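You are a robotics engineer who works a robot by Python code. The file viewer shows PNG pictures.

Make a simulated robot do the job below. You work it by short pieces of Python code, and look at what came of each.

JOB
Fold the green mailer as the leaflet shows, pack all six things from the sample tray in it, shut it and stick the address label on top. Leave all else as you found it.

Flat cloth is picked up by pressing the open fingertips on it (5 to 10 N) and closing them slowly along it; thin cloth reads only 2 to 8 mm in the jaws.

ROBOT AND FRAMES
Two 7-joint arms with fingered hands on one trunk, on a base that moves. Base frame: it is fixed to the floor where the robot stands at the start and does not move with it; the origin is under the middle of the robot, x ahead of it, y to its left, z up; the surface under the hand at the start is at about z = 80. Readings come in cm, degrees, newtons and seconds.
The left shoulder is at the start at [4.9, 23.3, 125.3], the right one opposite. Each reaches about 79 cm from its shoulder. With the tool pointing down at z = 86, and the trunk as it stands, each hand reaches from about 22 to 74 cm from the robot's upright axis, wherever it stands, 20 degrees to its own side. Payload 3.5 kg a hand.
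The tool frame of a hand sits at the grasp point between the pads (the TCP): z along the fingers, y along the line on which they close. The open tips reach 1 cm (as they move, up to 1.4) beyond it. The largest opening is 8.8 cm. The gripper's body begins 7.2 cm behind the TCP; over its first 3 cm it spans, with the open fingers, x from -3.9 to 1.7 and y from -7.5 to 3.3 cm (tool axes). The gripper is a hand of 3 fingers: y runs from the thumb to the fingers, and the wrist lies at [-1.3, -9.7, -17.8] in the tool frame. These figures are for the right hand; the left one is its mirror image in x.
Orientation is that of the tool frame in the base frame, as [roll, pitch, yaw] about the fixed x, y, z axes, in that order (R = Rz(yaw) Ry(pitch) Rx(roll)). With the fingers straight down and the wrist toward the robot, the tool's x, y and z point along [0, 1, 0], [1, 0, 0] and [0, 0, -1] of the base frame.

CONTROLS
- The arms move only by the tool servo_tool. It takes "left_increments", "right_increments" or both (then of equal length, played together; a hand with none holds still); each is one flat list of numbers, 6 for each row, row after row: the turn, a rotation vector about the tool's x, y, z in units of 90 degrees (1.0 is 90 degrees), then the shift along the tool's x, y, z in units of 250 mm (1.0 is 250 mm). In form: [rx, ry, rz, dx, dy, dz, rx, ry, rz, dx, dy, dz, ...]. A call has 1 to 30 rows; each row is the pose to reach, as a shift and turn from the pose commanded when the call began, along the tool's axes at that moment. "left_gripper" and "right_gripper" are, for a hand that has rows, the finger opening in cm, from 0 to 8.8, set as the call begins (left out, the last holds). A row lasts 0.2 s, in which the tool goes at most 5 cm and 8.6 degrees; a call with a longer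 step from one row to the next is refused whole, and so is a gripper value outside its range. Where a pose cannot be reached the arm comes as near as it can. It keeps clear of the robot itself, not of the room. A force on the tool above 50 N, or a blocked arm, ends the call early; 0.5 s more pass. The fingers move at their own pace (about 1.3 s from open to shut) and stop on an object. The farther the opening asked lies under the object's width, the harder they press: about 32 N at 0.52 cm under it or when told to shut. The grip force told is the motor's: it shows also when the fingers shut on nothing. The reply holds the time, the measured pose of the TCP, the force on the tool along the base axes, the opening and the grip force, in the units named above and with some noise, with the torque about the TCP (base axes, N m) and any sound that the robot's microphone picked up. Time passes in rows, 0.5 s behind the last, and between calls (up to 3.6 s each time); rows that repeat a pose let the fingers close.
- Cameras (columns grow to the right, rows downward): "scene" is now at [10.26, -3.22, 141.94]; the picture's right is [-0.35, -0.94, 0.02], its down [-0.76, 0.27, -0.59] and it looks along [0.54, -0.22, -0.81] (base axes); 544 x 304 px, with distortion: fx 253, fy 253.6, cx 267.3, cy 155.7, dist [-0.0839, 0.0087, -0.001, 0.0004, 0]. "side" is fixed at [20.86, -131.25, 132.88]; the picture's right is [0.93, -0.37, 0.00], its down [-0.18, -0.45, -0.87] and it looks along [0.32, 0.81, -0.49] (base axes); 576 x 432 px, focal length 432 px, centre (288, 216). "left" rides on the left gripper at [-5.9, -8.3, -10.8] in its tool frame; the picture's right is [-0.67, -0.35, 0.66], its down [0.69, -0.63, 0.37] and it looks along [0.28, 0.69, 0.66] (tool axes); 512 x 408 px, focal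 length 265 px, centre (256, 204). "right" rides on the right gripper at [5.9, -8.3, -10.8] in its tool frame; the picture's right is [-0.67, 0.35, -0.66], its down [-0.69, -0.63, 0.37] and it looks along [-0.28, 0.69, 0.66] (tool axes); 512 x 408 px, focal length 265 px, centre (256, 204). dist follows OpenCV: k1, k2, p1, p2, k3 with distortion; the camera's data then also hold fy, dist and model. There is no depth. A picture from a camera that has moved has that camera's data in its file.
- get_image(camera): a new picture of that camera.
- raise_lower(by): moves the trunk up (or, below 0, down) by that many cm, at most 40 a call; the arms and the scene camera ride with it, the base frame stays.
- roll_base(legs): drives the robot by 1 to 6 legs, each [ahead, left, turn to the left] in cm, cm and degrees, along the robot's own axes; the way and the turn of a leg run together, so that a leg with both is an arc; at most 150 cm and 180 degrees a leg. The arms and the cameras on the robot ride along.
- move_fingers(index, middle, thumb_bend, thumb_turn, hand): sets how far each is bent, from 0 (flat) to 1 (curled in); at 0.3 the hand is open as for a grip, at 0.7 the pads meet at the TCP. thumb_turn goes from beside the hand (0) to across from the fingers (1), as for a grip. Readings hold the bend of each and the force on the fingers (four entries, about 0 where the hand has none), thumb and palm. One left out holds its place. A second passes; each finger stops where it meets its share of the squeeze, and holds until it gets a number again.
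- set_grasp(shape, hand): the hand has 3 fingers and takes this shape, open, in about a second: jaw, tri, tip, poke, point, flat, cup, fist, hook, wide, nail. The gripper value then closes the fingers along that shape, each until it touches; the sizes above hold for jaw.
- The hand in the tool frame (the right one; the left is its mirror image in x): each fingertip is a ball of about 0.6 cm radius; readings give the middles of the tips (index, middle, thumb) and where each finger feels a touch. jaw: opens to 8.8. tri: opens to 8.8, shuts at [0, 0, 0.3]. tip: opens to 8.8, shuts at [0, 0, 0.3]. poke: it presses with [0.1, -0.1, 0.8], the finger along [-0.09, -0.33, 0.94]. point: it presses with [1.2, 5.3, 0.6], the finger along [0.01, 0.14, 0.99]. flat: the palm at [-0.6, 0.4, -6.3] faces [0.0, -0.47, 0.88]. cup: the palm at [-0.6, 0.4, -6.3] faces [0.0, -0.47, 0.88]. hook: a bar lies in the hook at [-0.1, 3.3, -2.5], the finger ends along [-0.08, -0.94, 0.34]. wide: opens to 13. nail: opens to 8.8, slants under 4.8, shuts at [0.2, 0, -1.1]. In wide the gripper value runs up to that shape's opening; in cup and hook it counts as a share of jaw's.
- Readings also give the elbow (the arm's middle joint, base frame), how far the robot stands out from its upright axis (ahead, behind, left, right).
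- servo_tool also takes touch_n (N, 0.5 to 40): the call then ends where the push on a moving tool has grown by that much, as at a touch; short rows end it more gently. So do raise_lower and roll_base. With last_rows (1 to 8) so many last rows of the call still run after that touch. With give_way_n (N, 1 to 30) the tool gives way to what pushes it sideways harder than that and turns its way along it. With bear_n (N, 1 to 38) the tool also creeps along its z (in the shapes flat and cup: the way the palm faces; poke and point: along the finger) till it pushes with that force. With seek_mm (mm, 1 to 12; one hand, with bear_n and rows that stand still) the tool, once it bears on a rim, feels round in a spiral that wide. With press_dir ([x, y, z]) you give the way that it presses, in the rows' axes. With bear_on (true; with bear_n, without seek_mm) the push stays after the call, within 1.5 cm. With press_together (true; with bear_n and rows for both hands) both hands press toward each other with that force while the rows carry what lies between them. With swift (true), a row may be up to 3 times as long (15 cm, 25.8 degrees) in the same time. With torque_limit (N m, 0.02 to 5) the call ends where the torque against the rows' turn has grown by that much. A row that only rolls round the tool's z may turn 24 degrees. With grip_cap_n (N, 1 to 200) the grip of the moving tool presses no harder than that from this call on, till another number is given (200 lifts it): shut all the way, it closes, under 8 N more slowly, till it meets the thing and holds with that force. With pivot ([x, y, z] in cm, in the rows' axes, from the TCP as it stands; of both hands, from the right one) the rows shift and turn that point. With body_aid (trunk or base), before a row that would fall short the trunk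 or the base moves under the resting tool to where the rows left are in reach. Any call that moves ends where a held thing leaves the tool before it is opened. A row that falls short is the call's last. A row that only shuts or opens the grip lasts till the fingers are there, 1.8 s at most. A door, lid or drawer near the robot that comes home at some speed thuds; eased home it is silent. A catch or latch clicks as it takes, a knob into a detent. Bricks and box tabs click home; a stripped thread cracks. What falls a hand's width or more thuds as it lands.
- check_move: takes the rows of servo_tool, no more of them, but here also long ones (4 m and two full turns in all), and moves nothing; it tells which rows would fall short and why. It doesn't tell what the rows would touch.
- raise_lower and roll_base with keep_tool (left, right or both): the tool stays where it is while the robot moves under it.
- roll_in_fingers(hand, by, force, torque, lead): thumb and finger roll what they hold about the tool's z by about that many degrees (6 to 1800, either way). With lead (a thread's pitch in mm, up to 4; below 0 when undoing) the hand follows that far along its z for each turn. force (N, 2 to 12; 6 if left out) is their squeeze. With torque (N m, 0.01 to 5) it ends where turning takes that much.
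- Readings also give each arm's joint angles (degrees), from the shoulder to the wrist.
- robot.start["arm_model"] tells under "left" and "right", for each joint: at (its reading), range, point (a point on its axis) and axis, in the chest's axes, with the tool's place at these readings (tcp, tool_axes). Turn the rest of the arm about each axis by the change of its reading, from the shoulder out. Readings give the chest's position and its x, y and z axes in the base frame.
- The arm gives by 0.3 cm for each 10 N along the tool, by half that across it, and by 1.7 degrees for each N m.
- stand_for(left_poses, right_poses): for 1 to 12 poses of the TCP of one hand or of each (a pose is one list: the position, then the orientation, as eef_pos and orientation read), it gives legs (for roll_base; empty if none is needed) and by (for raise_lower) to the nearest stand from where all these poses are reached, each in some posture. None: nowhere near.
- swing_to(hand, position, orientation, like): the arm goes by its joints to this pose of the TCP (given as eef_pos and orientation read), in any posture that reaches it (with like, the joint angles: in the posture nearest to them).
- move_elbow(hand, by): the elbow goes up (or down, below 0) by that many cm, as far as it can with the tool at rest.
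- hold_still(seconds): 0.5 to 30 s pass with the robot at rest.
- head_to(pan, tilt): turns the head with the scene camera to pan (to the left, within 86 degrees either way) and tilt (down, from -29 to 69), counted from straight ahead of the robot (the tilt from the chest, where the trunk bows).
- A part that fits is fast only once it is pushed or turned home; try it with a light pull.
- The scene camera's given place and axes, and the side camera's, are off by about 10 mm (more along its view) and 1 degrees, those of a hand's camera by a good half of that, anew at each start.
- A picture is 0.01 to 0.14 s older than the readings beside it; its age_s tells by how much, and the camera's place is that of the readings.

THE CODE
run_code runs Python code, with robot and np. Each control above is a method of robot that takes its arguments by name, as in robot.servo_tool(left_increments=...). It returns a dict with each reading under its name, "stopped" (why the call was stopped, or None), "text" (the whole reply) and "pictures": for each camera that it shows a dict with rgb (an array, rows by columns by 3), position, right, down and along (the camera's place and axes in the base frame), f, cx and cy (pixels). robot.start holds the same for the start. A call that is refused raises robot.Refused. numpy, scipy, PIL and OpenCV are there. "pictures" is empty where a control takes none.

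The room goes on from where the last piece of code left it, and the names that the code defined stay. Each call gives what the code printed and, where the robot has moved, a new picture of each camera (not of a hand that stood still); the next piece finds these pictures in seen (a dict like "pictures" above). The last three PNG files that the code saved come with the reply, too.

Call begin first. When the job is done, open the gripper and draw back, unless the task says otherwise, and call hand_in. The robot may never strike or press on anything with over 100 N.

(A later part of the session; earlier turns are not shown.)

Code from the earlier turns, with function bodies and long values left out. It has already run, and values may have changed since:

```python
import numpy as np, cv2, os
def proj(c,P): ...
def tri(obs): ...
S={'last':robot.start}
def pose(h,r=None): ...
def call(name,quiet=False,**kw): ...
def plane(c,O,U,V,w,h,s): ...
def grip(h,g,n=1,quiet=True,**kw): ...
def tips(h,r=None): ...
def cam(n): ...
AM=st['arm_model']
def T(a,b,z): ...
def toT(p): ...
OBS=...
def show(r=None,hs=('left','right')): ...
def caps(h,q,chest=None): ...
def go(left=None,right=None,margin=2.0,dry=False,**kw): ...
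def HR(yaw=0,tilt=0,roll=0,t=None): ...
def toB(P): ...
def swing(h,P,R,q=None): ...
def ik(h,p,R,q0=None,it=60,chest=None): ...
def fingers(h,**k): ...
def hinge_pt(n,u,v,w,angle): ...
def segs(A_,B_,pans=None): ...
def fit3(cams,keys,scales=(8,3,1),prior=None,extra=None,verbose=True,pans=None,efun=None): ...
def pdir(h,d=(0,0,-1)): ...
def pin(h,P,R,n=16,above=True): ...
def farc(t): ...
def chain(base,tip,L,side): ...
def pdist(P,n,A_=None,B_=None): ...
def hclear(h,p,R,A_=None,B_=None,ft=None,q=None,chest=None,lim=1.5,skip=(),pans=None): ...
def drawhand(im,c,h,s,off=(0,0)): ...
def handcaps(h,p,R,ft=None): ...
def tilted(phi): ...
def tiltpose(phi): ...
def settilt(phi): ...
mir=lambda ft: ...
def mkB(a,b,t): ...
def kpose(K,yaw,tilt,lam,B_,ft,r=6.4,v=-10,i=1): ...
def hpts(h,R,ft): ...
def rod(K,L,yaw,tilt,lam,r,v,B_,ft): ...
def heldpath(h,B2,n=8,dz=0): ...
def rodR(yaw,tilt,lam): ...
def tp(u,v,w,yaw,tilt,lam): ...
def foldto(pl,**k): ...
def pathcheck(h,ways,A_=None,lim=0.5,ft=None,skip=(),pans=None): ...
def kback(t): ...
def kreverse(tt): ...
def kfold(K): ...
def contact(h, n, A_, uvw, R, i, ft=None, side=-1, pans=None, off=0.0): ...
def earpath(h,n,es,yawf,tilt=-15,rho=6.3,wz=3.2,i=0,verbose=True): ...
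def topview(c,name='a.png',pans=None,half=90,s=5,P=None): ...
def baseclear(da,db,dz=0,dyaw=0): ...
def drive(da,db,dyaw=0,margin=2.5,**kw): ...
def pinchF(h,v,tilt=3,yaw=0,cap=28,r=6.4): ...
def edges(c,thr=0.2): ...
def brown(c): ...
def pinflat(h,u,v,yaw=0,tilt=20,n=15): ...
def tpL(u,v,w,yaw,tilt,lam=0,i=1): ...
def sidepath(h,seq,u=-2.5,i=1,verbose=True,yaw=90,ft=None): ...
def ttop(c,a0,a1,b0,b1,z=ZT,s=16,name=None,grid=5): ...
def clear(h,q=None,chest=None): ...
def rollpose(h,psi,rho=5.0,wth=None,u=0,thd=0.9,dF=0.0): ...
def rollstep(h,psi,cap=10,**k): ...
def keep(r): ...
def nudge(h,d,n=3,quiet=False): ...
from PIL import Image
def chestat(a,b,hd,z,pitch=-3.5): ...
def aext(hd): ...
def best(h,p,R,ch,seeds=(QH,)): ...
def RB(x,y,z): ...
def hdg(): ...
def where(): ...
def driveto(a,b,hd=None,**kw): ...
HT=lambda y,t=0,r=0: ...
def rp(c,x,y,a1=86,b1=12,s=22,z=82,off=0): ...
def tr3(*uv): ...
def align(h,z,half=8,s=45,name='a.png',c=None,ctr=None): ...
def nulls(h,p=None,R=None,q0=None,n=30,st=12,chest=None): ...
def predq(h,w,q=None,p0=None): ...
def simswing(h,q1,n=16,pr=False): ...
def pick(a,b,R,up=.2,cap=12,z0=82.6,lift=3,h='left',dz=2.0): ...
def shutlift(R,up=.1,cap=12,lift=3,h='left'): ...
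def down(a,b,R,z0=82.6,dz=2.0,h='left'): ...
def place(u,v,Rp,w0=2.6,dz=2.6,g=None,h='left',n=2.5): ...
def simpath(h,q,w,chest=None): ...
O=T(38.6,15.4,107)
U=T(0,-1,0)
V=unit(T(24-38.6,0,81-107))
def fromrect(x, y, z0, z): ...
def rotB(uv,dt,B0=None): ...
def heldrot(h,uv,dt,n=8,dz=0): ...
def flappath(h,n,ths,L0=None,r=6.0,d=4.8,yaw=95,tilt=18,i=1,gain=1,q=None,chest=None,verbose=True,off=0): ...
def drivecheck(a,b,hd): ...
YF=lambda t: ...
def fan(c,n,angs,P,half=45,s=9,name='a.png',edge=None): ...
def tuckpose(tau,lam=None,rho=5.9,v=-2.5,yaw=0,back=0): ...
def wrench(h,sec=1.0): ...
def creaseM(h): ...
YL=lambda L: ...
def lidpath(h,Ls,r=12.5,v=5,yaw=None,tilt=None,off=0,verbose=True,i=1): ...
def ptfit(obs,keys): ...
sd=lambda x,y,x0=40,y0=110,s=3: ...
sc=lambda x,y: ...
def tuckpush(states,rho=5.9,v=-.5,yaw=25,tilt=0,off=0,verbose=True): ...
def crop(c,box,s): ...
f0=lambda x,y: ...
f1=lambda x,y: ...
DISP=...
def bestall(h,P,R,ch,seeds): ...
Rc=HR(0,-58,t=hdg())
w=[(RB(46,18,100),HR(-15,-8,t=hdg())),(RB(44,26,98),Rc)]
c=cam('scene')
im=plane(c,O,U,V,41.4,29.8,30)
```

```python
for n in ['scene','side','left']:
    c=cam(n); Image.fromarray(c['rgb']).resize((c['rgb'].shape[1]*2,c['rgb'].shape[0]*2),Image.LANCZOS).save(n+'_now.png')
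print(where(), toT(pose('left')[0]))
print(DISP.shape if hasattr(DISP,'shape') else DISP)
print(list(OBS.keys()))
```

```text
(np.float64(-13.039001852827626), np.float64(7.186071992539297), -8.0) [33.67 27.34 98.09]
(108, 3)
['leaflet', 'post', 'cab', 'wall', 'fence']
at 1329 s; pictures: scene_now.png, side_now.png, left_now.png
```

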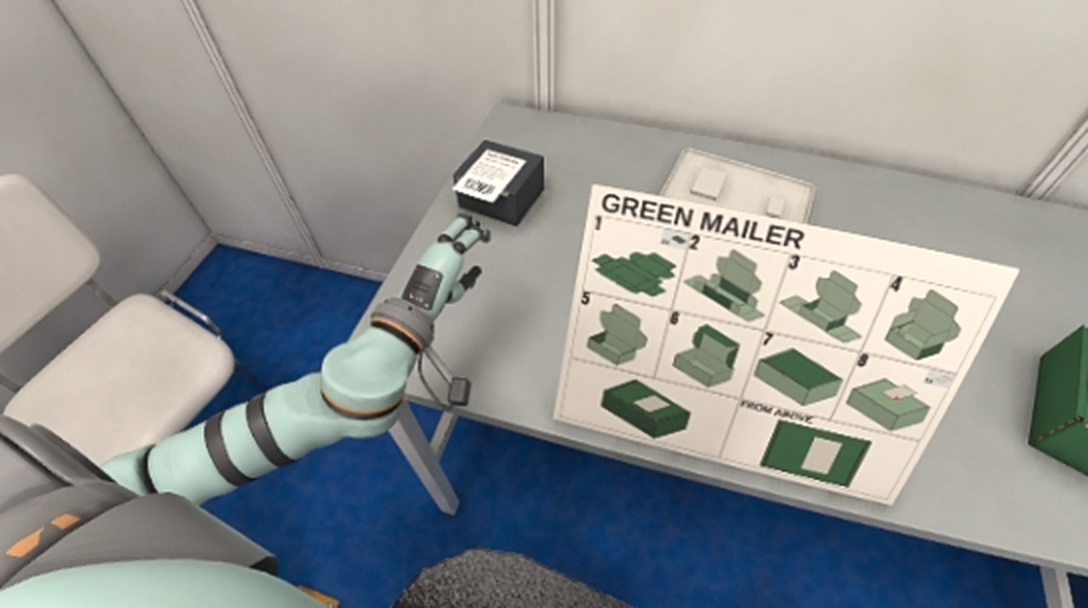

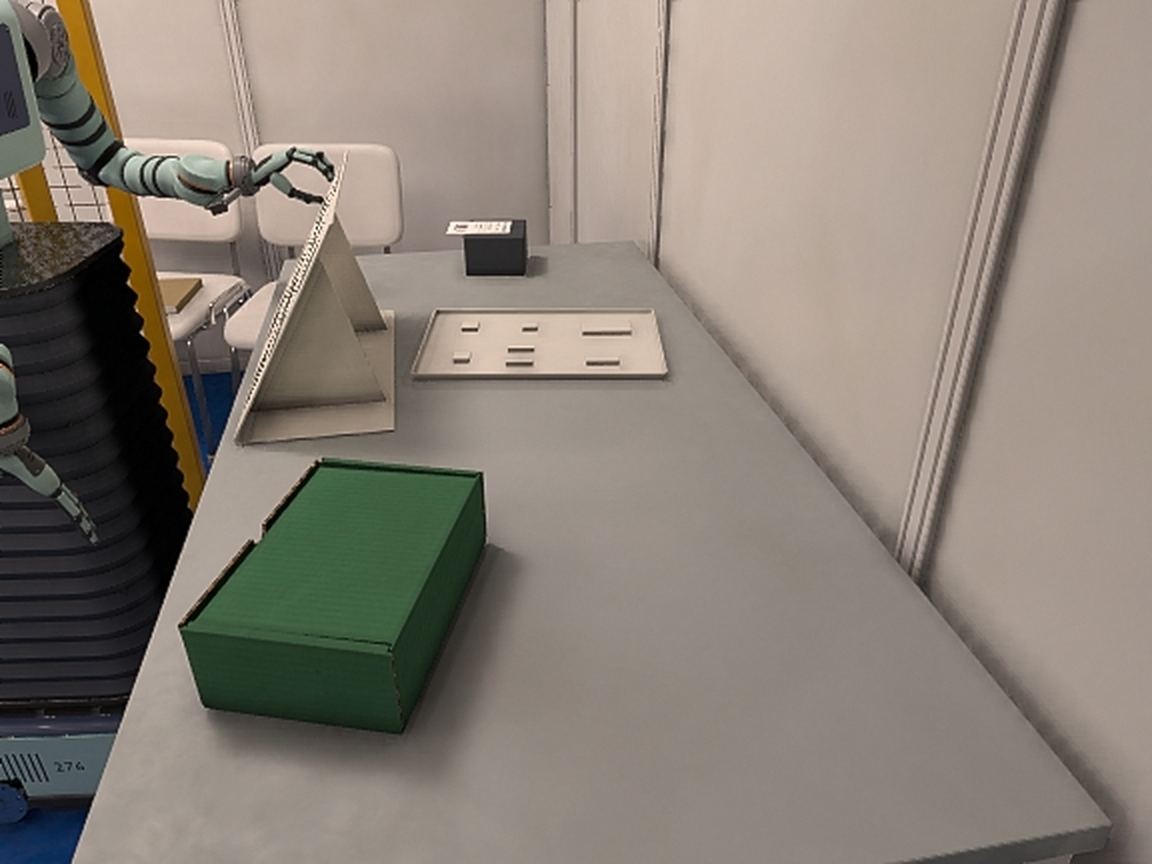

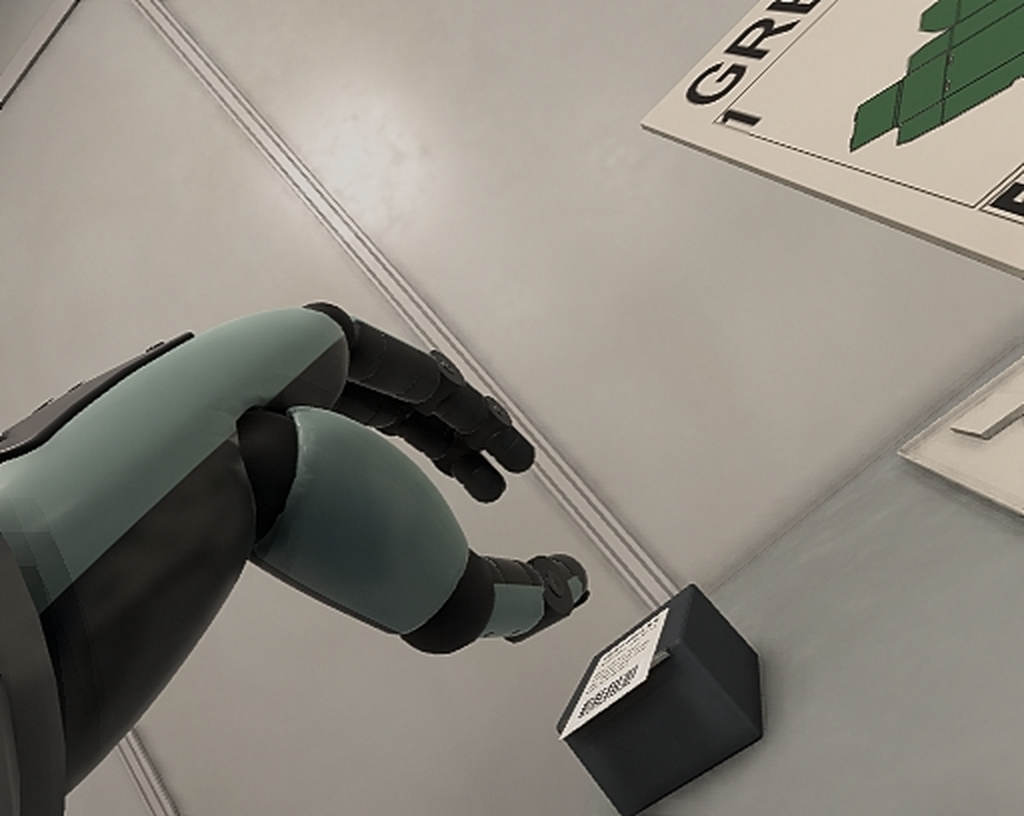

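```python
q0=np.array(S['last']['left_joint angles'])
print(AM['left']['range'])
p,R=pose('left')
def simstand(a,b,hd,z,tilt=-60):
    # hand rides along with the base/trunk
    c0=(np.array(S['last']['chest position']),np.array(S['last']['chest axes']).T)
    ch=chestat(a,b,hd,z)
    Rr=HT(-8.3,tilt)
    w=[(T(44,38.6,93),Rr),(T(50,37.7,87.5),Rr),(T(55,37,87.3),Rr)]
    q,em,cl,j6,jm=simpath('left',q0,w,ch)
    C=caps('left',q,ch)
    cc=clear('left',q,ch)
    return q.astype(int),em,cl,j6,jm,{k:(round(v[0],1),v[1]) for k,v in cc.items() if v[0]<15},toT(C[0][2]).round(0)
for st in [(-13,7.2,-8,121.8),(-13,7.2,-8,114),(-10,10,-8,121.8),(-10,10,-8,116),(-10,10,-8,112),(-8,10,-8,116),(-8,10,0,116),(-6,10,0,116),(-6,8,0,118),(-6,8,0,121.8)]:
    print(st,*simstand(*st))
```

```text
[[-66.0, 170.0], [-23.0, 147.0], [-147.0, 147.0], [2.0, 144.0], [-164.0, 164.0], [-164.0, 164.0], [-172.0, 172.0]]
(-13, 7.2, -8, 121.8) [ 27  44 -41  61 -89 -40 169] 0.6 11.4 26 2 {'table': (3.3, 'cam')} [ 11.  47. 102.]
(-13, 7.2, -8, 114) [ 19  41 -16  77 -95 -17 149] 0.0 9.1 14 16 {'table': (3.0, 'cam')} [ 8. 48. 93.]
(-10, 10, -8, 121.8) [ 18  39 -29  70 -97 -34 161] 0.0 11.7 29 10 {'table': (3.0, 'cam')} [10. 49. 99.]
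(-10, 10, -8, 116) [ 15  40 -19  83 -86 -22 139] 0.0 10.7 22 16 {'table': (3.0, 'cam')} [ 8. 50. 93.]
(-10, 10, -8, 112) [ 14  41 -14  90 -66 -19 117] 0.0 10.1 19 15 {'table': (3.0, 'cam')} [ 8. 51. 90.]
(-8, 10, -8, 116) [ 11  40 -18  87 -82 -23 135] 0.0 10.4 23 16 {'table': (3.0, 'cam')} [ 9. 51. 93.]
(-8, 10, 0, 116) [ 21  34 -24  80 -90 -20 139] 0.0 14.3 19 17 {'table': (3.0, 'cam')} [ 8. 49. 93.]
(-6, 10, 0, 116) [ 18  35 -23  85 -86 -20 134] 0.0 14.0 20 17 {'table': (3.0, 'cam')} [ 8. 50. 92.]
(-6, 8, 0, 118) [ 19  38 -27  80 -96 -24 151] 0.0 12.8 21 18 {'table': (3.0, 'cam')} [ 9. 49. 95.]
(-6, 8, 0, 121.8) [  21   37  -34   71 -101  -32  163] 0.0 13.1 25 8 {'table': (3.0, 'cam')} [10. 48. 99.]
at 1329 s; pictures: none, as the robot has not moved
```

```python
print(baseclear(3.5,2.8,0), baseclear(3.5,2.8,-5))
driveto(-9.5,10)
r=call('raise_lower',quiet=True,by=-5); print(r['stopped'], r['chest position'], r['left_joint angles'], r['right_joint angles'], toT(pose('left')[0]), toT(pose('right')[0]))
print({h:{k:(round(v[0],1),v[1]) for k,v in clear(h).items() if v[0]<20} for h in('left','right')})
```

```text
{} {}
robot [-9.8  10.07  0.  ] -7.800000000000001 None
None [-6.88, 11.51, 116.54] [-14.8, 17.3, -5.2, 131.5, -23.9, -19.8, 47.5] [-29.5, 19.3, -1.3, 122.5, 49.2, -100.0, 18.7] [37.08 30.06 93.12] [  0.19 -23.53  66.91]
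{'left': {'leaflet': (10.4, 'cam'), 'fence': (13.4, 'upper'), 'table': (9.4, 'cam')}, 'right': {'leaflet': (15.9, 'wrist'), 'table': (13.8, 'palm')}}
at 1332 s; pictures: scene, right, left, side
```

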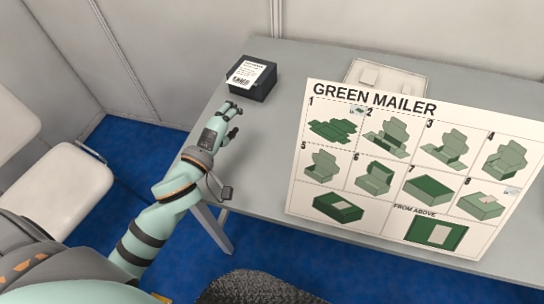

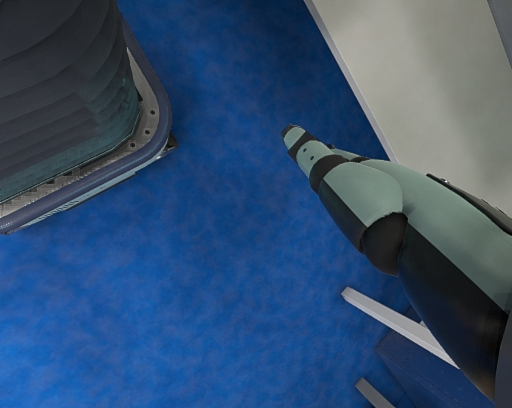

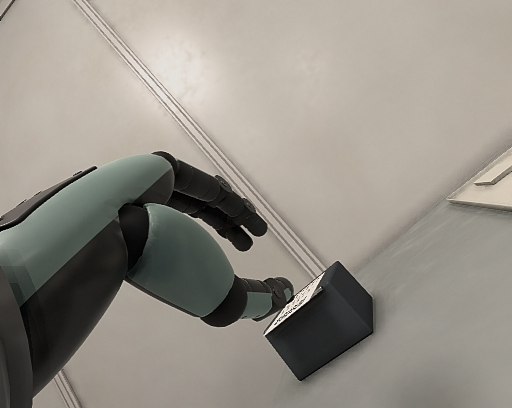

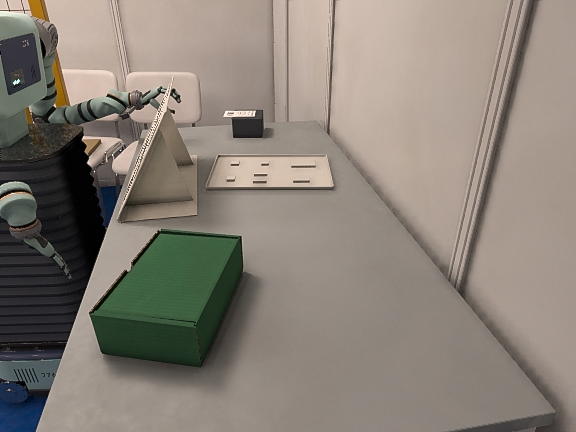

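```python
print(toT(np.array(S['last']['left_elbow'])))
Rr=HT(-8.3,-60)
w=[(T(44,38.6,93),Rr),(T(50,37.7,87.5),Rr),(T(55,37,87.3),Rr)]
for k in (1,2,3): print(go(left=w[:k],dry=True))
q=np.array(S['last']['left_joint angles'])
for k in (1,2,3):
    qq=simpath('left',q,w[:k])[0]
    for n,a,b,r_ in caps('left',qq): print(k,n,toT(a).round(1),toT(b).round(1),r_)
```

```text
[-9.65 42.94 88.59]
DRY left ikerr 0.0 [ -6  28   4 115 -18  -8  51] leaflet:11.4(cam) fence:11.5(upper) table:8.4(fore2) mutual 37.4
[]
DRY left ikerr 0.0 [  4  21   5  96 -25   2  45] leaflet:11.4(cam) fence:11.5(upper) table:2.9(fore2) mutual 37.4
[]
DRY left ikerr 0.0 [ 13  20   5  85 -26   5  44] leaflet:11.4(cam) fence:11.5(upper) table:2.6(fore2) mutual 37.4
[]
1 upper [ -2.4  33.3 116.2] [-3.8 48.4 90. ] 5.3
1 fore [-3.8 48.4 90. ] [ 5.7 47.5 89.5] 4.8
1 fore2 [ 5.7 47.5 89.5] [24.2 42.8 93.5] 4.5
1 wrist [24.2 42.8 93.5] [29.3 42.1 94.1] 4.9
1 flange [29.3 42.1 94.1] [30.6 41.9 94.2] 4.2
1 cam [29.3 34.8 91.2] [29.3 34.8 91.2] 2.6
1 palm [34.4 40.3 95.2] [39.7 39.4 99. ] 2.1
2 upper [ -2.   33.3 116.2] [ 1.5 44.  88.1] 5.3
2 fore [ 1.5 44.  88.1] [10.9 44.  86.2] 4.8
2 fore2 [10.9 44.  86.2] [30.2 41.9 88. ] 4.5
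2 wrist [30.2 41.9 88. ] [35.3 41.2 88.6] 4.9
2 flange [35.3 41.2 88.6] [36.6 41.  88.7] 4.2
2 cam [35.3 33.9 85.7] [35.3 33.9 85.7] 2.6
2 palm [40.4 39.4 89.7] [45.7 38.5 93.5] 2.1
3 upper [ -1.7  33.2 116.2] [ 6.5 42.7 88.6] 5.3
3 fore [ 6.5 42.7 88.6] [15.8 42.9 86.5] 4.8
3 fore2 [15.8 42.9 86.5] [35.2 41.2 87.8] 4.5
3 wrist [35.2 41.2 87.8] [40.3 40.5 88.4] 4.9
3 flange [40.3 40.5 88.4] [41.6 40.3 88.5] 4.2
3 cam [40.3 33.2 85.5] [40.3 33.2 85.5] 2.6
3 palm [45.4 38.7 89.5] [50.7 37.8 93.3] 2.1
at 1332 s; pictures: none, as the robot has not moved
```

```python
r=call('move_elbow',quiet=True,hand='left',by=6); print(r['stopped'],r['left_joint angles'],toT(np.array(r['left_elbow'])))
for k in (1,2,3): print(go(left=w[:k],dry=True))
```

```text
None [-8.3, 45.2, -22.1, 131.7, -47.3, -46.2, 101.1] [-3.26 54.03 94.57]
DRY left ikerr 0.0 [ -5  50 -10 115 -58 -30 117] leaflet:11.4(cam) fence:6.1(upper) table:8.7(cam) mutual 37.4
[]
DRY left ikerr 0.0 [  6  42 -15  96 -80 -24 133] leaflet:11.4(cam) fence:6.1(upper) table:3.2(cam) mutual 37.4
[]
DRY left ikerr 0.0 [ 15  40 -18  85 -85 -23 139] leaflet:11.4(cam) fence:6.1(upper) table:3.0(cam) mutual 37.4
[]
at 1333 s; pictures: scene, side
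```

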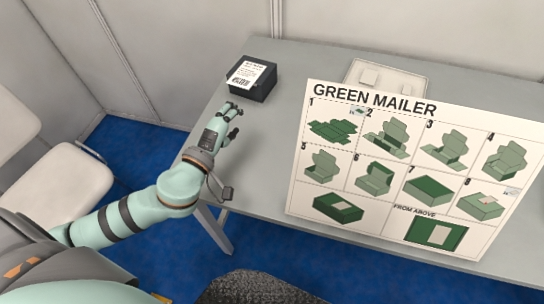

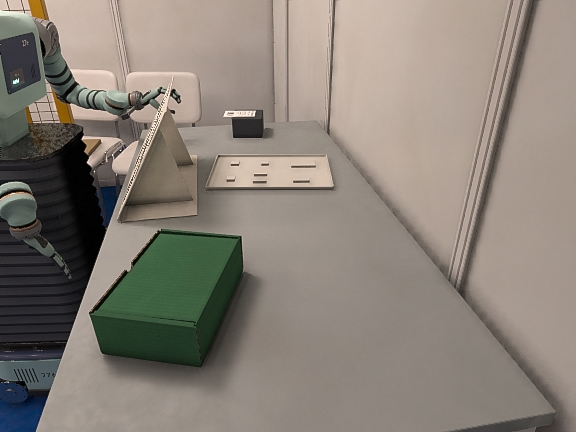

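```python
v1=(T(50,36,99),HT(-8.3,-35))
print(go(left=[(T(44,35,98),HT(-8.3,-55)),v1],dry=True))
bad=go(left=[(T(44,35,98),HT(-8.3,-55)),v1],dry=True)
if not bad:
    go(left=[(T(44,35,98),HT(-8.3,-55)),v1],hold=2)
    cL1=cam('left'); Image.fromarray(cL1['rgb']).resize((1536,1224),Image.LANCZOS).save('l1.png')
```

```text
DRY left ikerr 0.0 [ 26  75 -26 118  23 -50  84] leaflet:10.9(cam) fence:6.7(upper) table:10.6(cam) mutual 37.4
[]
DRY left ikerr 0.0 [ 26  75 -26 118  23 -50  84] leaflet:10.9(cam) fence:6.7(upper) table:10.6(cam) mutual 37.4
L T [49.88 36.11 99.09] box [-24.06  94.05  19.04] F [0.02, -0.22, -0.28] w 3.16 ff [0.0, 0.0, 0.0, 0.0, 0.1, 0.1] j [25, 75, -25, 119, 24, -51, 84]
at 1335 s; pictures: scene, left, side, l1.png
```

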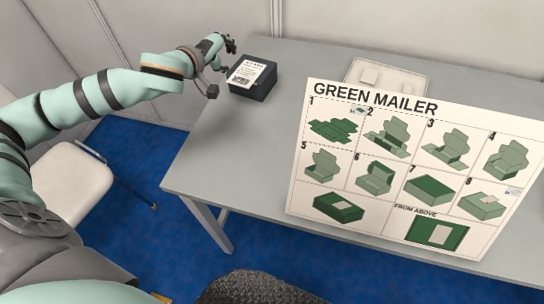

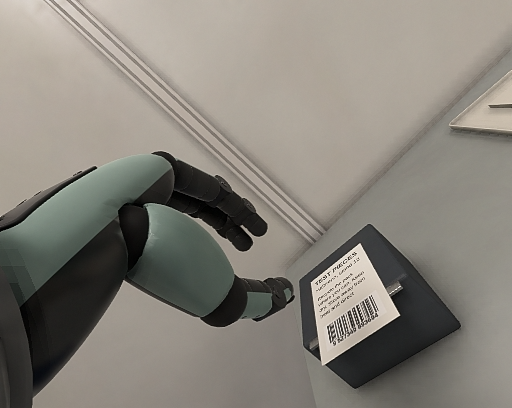

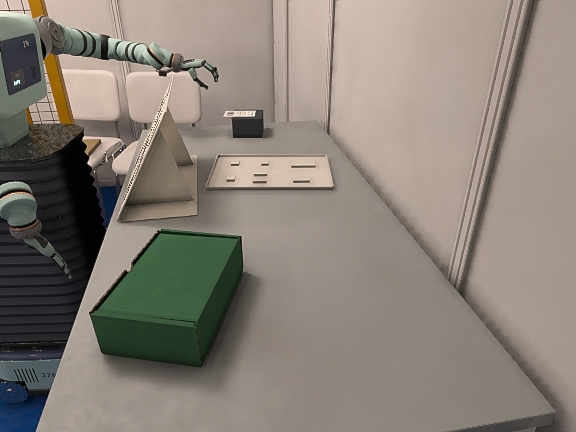

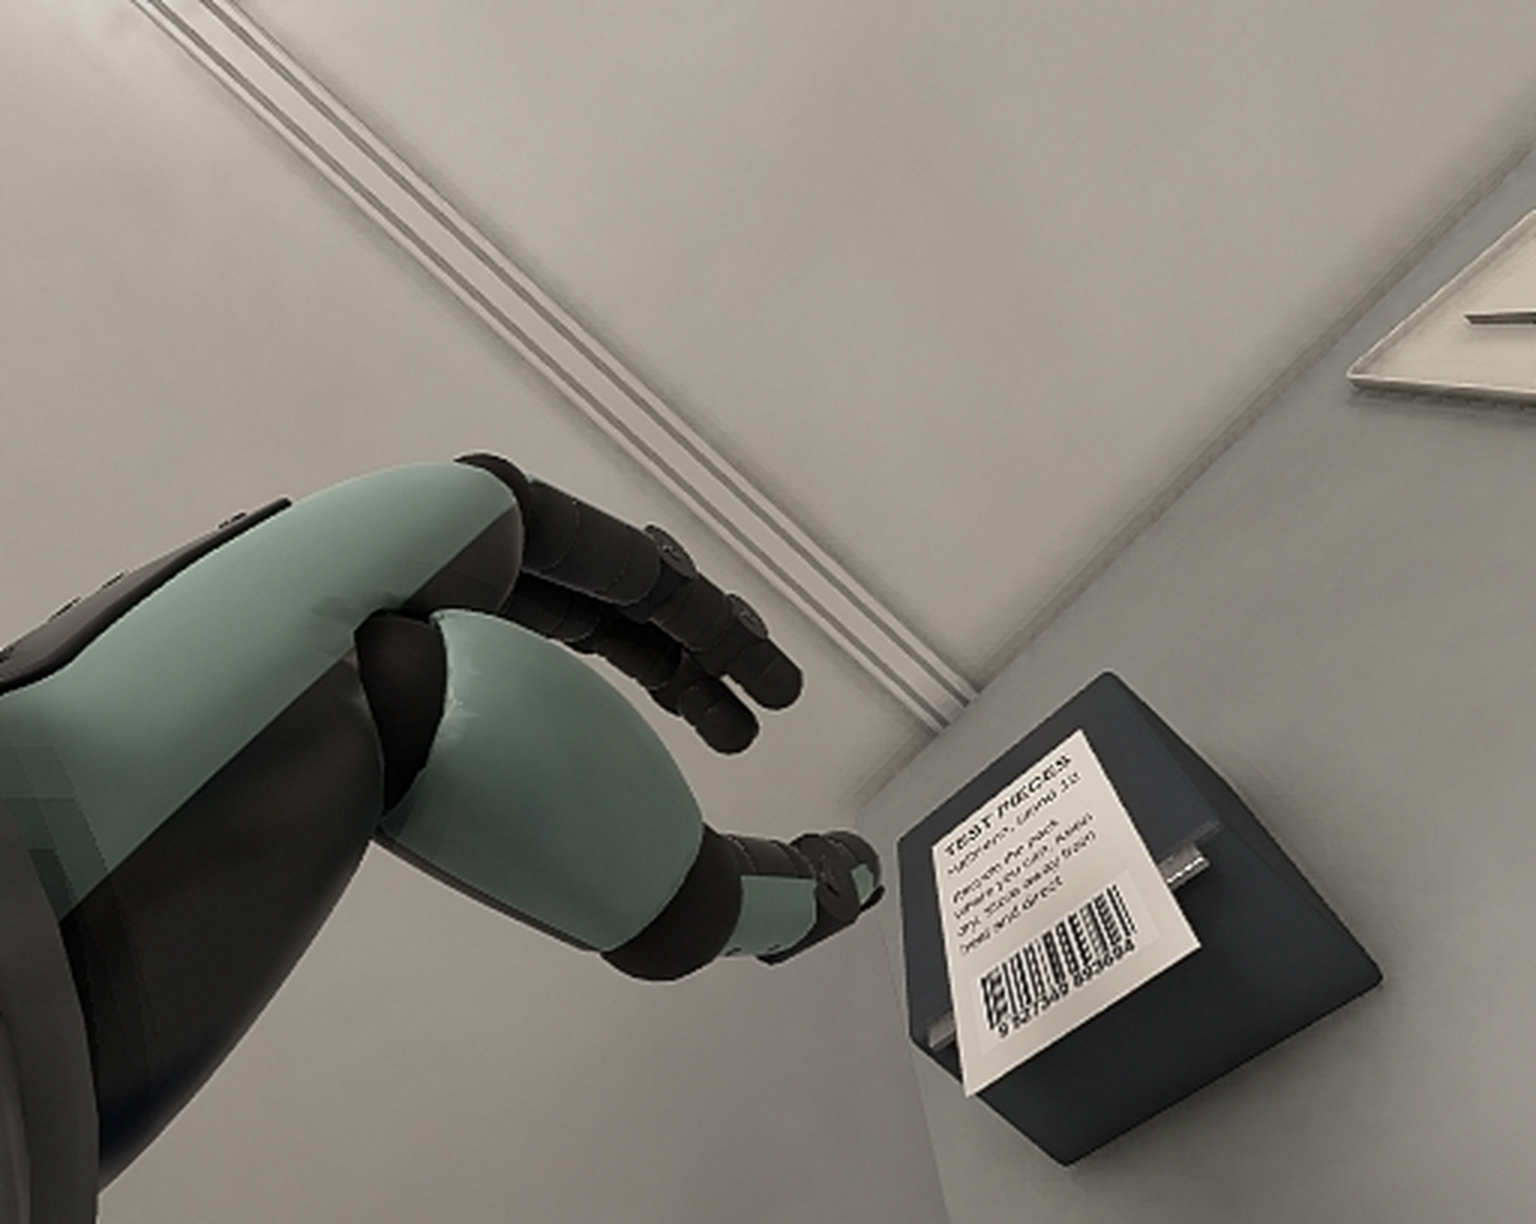

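```python
def quad(c,guess,name=None):
    # refine label corners by fitting lines to the bright/dark edge
    g=cv2.GaussianBlur(c['rgb'].astype(np.float32).mean(2),(0,0),0.6); from scipy.ndimage import map_coordinates as mc
    guess=np.array(guess,float); ctr=guess.mean(0); Ls=[]
    for i in range(4):
        a,b=guess[i],guess[(i+1)%4]; d=(b-a)/np.linalg.norm(b-a); n=np.array([-d[1],d[0]]); n*=np.sign(n@(a-ctr)); pts=[]
        for t in np.linspace(.08,.92,25):
            p=a+t*(b-a); s=np.arange(-3,3.01,.1); v=mc(g,[p[1]+s*n[1],p[0]+s*n[0]],order=1); dv=-np.gradient(v); k=dv.argmax()
            m=(abs(s-s[k])<1.0)&(dv>0); 
            if dv[k]>0.8: pts.append(p+n*(s[m]*dv[m]).sum()/dv[m].sum())
        pts=np.array(pts,np.float32); vx,vy,x0,y0=cv2.fitLine(pts,cv2.DIST_HUBER,0,.01,.01).ravel(); Ls.append(np.cross([x0,y0,1],[x0+vx,y0+vy,1]))
    out=[]
    for i in range(4):
        x=np.cross(Ls[i-1],Ls[i]); out.append(x[:2]/x[2])
    return np.array(out)
LAB0=[T(54.2,40.9,87.3),T(53.1,33.5,87.3),T(64.5,31.7,87.3),T(65.85,39.3,87.3)]
print([np.round(proj(cL1,P),1) for P in LAB0])
k1=quad(cL1,np.array([[967,1096],[1200,947],[1081,730],[932,846]])/3-1/3); print(k1)
v2=(T(52,44,97),HT(-8.3,-38)); 
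go(left=v2,hold=2); cL2=cam('left')
v3=(T(48,38,92),HT(-8.3,-50))
go(left=v3,hold=2); cL3=cam('left')
ims=[]
for c in (cL2,cL3):
    im=cv2.resize(c['rgb'],None,fx=3,fy=3,interpolation=cv2.INTER_CUBIC)
    for P in LAB0: u=np.array(proj(c,P)); cv2.circle(im,tuple((u*3+1).astype(int)),4,(255,0,0),1)
    ims.append(im[500:,700:])
Image.fromarray(np.hstack(ims)).save('l23.png')
```

```text
[array([327.4, 371.1]), array([405.8, 319.4]), array([362.1, 244.9]), array([311.6, 284.2])]
[[321.36 366.02]
 [399.69 314.87]
 [359.65 242.49]
 [310.22 281.69]]
L T [52.06 44.13 96.99] box [-24.75 102.33  16.94] F [0.21, 0.21, 0.05] w 3.16 ff [0.1, 0.0, 0.1, 0.0, 0.0, 0.1] j [15, 78, -19, 106, 12, -29, 82] 
L T [48.   37.96 91.99] box [-26.47  95.14  11.94] F [-0.22, -0.05, 0.36] w 3.16 ff [0.0, 0.0, 0.0, 0.1, 0.1, 0.1] j [3, 51, -10, 112, -20, -29, 84]
at 1338 s; pictures: scene, left, side, l23.png
```

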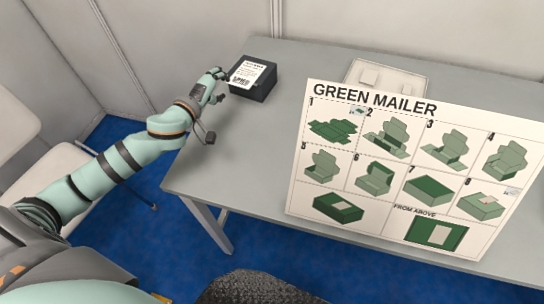

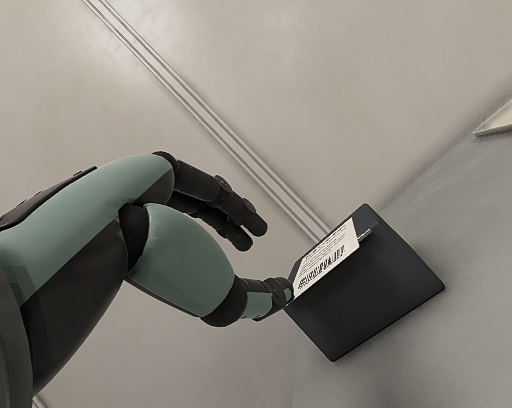

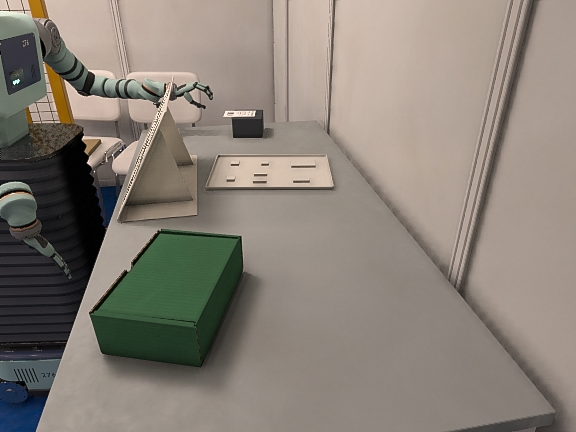

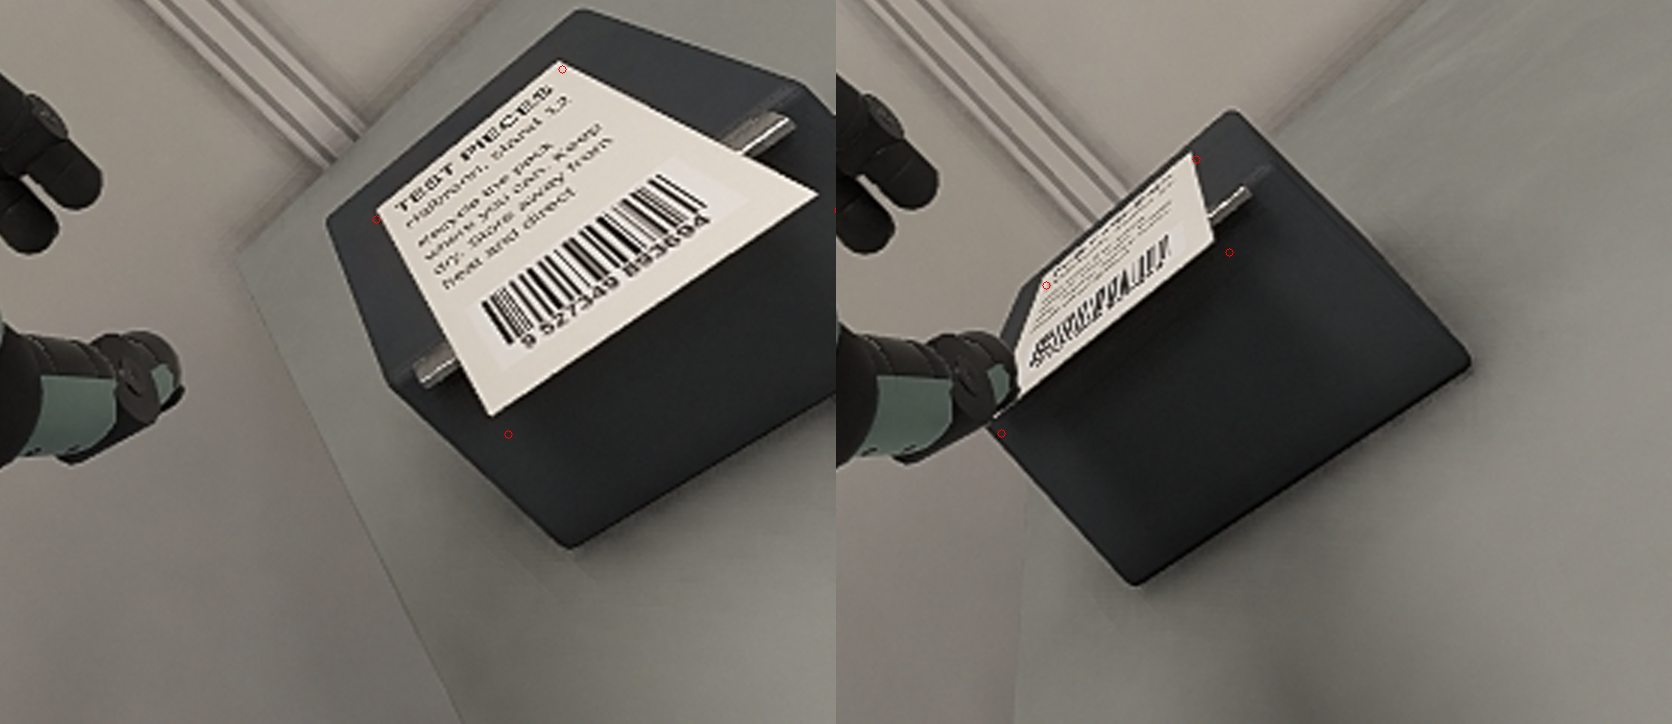

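```python
g2=(np.array([[491,415],[818,191],[559,60],[376,210]])+[700,500])/3-1/3
k2=quad(cL2,g2); print(k2,g2)
g3=(np.array([[995-836,418],[1215-836,239],[1191-836,152],[1040-836,283]])+[700,500])/3-1/3
LAB=[]
for i in range(4):
    P,e=tri([(cL1,k1[i]),(cL2,k2[i]),(cL3,g3[i])]); P2,e2=tri([(cL1,k1[i]),(cL2,k2[i])]); LAB.append(P); print(toT(P).round(2),np.round(e,2),toT(P2).round(2),np.round(e2,2))
LAB=np.array(LAB)
print([round(np.linalg.norm(LAB[i]-LAB[(i+1)%4]),2) for i in range(4)])
d=toT((LAB[2]+LAB[3])/2)-toT((LAB[0]+LAB[1])/2); print('yaw',np.degrees(np.arctan2(d[1],d[0])),'front mid',toT((LAB[0]+LAB[1])/2))
f=lambda x,y,o=0:(np.array([x-o,y])+[700,500])/3-1/3
for nm,o in {'barR':[(cL1,np.array([1207,862])/3-1/3),(cL2,f(793,122)),(cL3,f(1250,192,836))],
 'barL':[(cL1,np.array([930,1040])/3-1/3),(cL2,f(418,380))],
 'botL':[(cL1,np.array([1065,1165])/3-1/3),(cL2,f(569,548)),(cL3,f(1137,585,836))],
 'botR':[(cL1,np.array([1384,980])/3-1/3),(cL3,f(1471,366,836))]}.items():
    P,e=tri(o); print(nm,toT(P).round(2),np.round(e,2))
```

```text
[[396.24 305.18]
 [505.85 230.87]
 [418.93 186.44]
 [358.31 236.05]] [[396.67 304.67]
 [505.67 230.  ]
 [419.33 186.33]
 [358.33 236.33]]
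[54.54 40.95 87.66] [0.13 0.03 0.1 ] [54.19 40.9  87.97] [0.03 0.03]
[53.23 33.53 87.73] [0.06 0.04 0.03] [53.09 33.55 87.87] [0.03 0.03]
[64.5  31.66 87.66] [0.05 0.04 0.03] [64.3  31.69 87.78] [0.03 0.03]
[65.7  39.2  87.66] [0.09 0.14 0.2 ] [65.44 39.08 87.83] [0.05 0.05]
[np.float64(7.53), np.float64(11.42), np.float64(7.63), np.float64(11.3)]
yaw -9.152422856293331 front mid [53.88 37.24 87.7 ]
barR [55.45 31.98 87.46] [0.05 0.05 0.04]
barL [57.26 41.67 87.61] [0.06 0.06]
botL [58.12 42.33 80.34] [0.09 0.04 0.05]
botR [56.32 31.04 80.24] [0.02 0.02]
at 1338 s; pictures: none, as the robot has not moved
```

```python
LY=-9.1; Ld=T(np.cos(np.radians(LY)),np.sin(np.radians(LY)),0); Lf=T(53.87,37.24,87.65)
Rr=HT(LY,-60); Pg=Lf+0.95*Ld+np.array([0,0,0.15])
go(left=[(Pg-6*Ld+[0,0,2],Rr),(Pg-3.0*Ld,Rr)],step=1.5,hold=2)
c=cam('left'); cL4=c
im=cv2.resize(c['rgb'],None,fx=4,fy=4,interpolation=cv2.INTER_CUBIC)
for P in LAB: u=np.array(proj(c,P)); cv2.circle(im,tuple((u*4+1.5).astype(int)),4,(255,0,0),1)
for P in tips('left'): u=np.array(proj(c,P)); cv2.circle(im,tuple((u*4+1.5).astype(int)),4,(0,255,0),1)
Image.fromarray(im[500:1500,600:1900]).save('l4.png')
print(toT(tips('left')).round(2))
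```

```text
L T [51.93 37.49 87.92] box [-22.61  96.04   7.87] F [0.64, -0.03, -0.23] w 3.16 ff [0.1, 0.0, 0.1, 0.1, 0.0, 0.0] j [8, 20, 7, 93, -57, 5, 75] table:2.9(fore2)
[[53.12 36.76 89.66]
 [53.38 38.2  89.62]
 [51.05 37.67 85.98]]
at 1340 s; pictures: scene, left, side, l4.png
```

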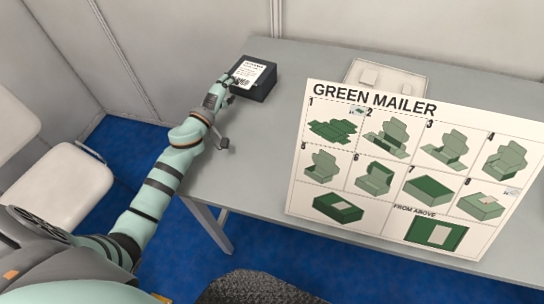

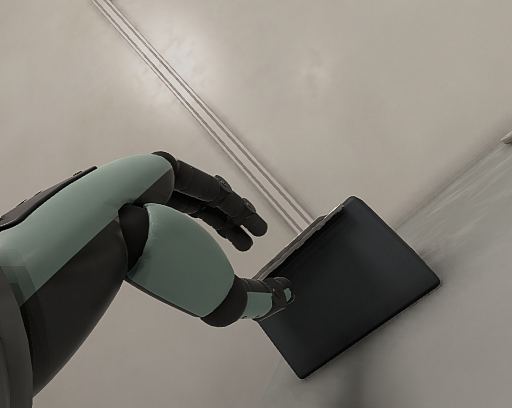

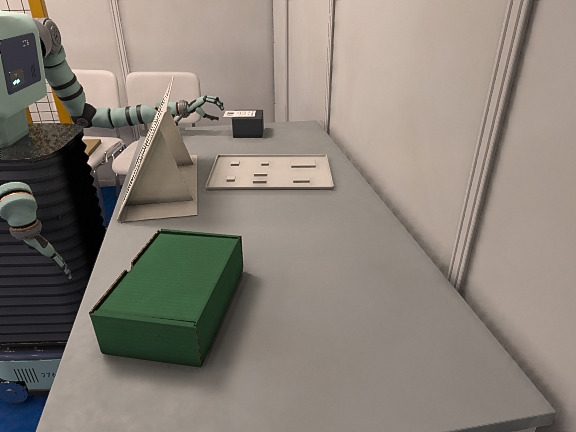

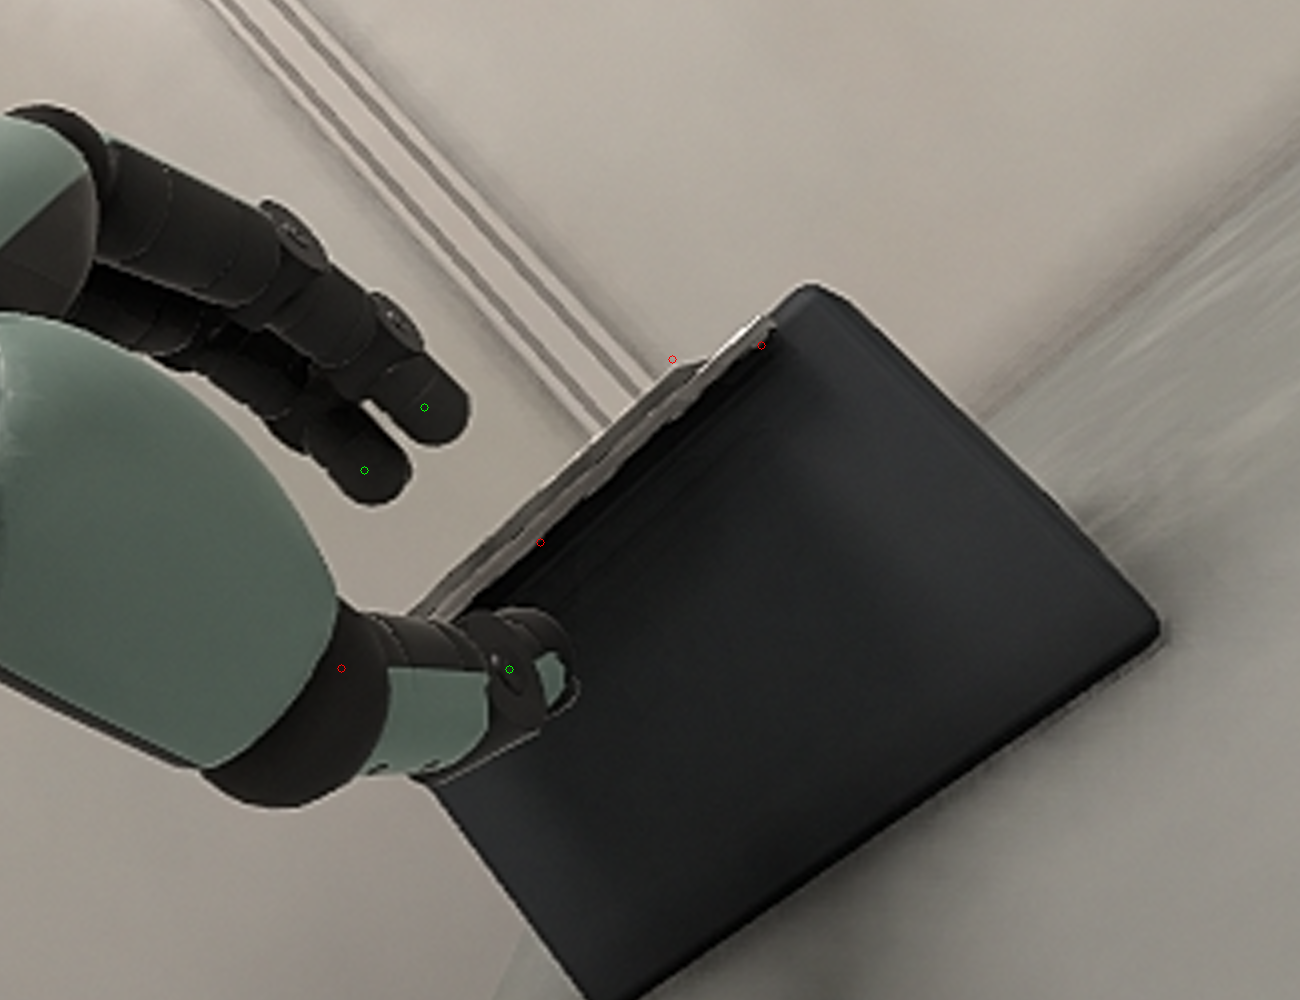

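```python
r=call('move_elbow',quiet=True,hand='left',by=5); print(r['stopped'],r['left_joint angles'],toT(np.array(r['left_elbow'])),toT(pose('left')[0]))
Pg=Lf+0.95*Ld+np.array([0,0,0.1])
r=go(left=(Pg,Rr),step=0.5,touch_n=2.0,hold=1)
if not r['stopped']:
    r=grip('left',1.2,n=3,quiet=False,grip_cap_n=5)
def lview(name='l4.png',P_=None,box=(600,500,1900,1500)):
    c=cam('left'); im=cv2.resize(c['rgb'],None,fx=4,fy=4,interpolation=cv2.INTER_CUBIC); im=(255*(im/255.)**0.75).astype(np.uint8).copy()
    for P in (LAB if P_ is None else P_): u=np.array(proj(c,P)); cv2.circle(im,tuple((u*4+1.5).astype(int)),4,(255,0,0),1)
    for P in tips('left'): u=np.array(proj(c,P)); cv2.circle(im,tuple((u*4+1.5).astype(int)),4,(0,255,0),1)
    Image.fromarray(im[box[1]:box[3],box[0]:box[2]]).save(name); return c
cL5=lview()
print(toT(tips('left')).round(2))
c=cam('side'); Image.fromarray(cv2.resize(c['rgb'][80:150,170:280],None,fx=10,fy=10,interpolation=cv2.INTER_CUBIC)).save('s.png')
c=cam('scene'); Image.fromarray(cv2.resize(c['rgb'][40:130,195:300],None,fx=10,fy=10,interpolation=cv2.INTER_CUBIC)).save('sc.png')
```

```text
None [7.5, 27.7, -0.2, 93.1, 56.1, 5.7, -31.7] [ 3.78 46.66 89.5 ] [51.92 37.5  87.9 ]
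L T [54.74 37.04 87.66] box [-19.81  96.59   7.61] F [-0.3, 0.1, -1.0] w 3.16 ff [0.0, 0.0, 0.1, 0.1, 0.0, 0.1] j [13, 29, -2, 86, 55, 8, -30] table:3.5(cam)
L T [54.73 37.04 87.66] box [-19.83  96.58   7.61] F [-0.12, 0.04, -0.05] w 1.38 ff [0.0, 0.0, 0.0, 0.0, 0.0, 0.0] j [12, 29, -2, 86, 55, 7, -30] table:3.4(cam)
[[55.49 36.43 88.43]
 [55.73 37.82 88.6 ]
 [54.35 37.1  86.57]]
at 1345 s; pictures: scene, left, side, l4.png, s.png, sc.png
```

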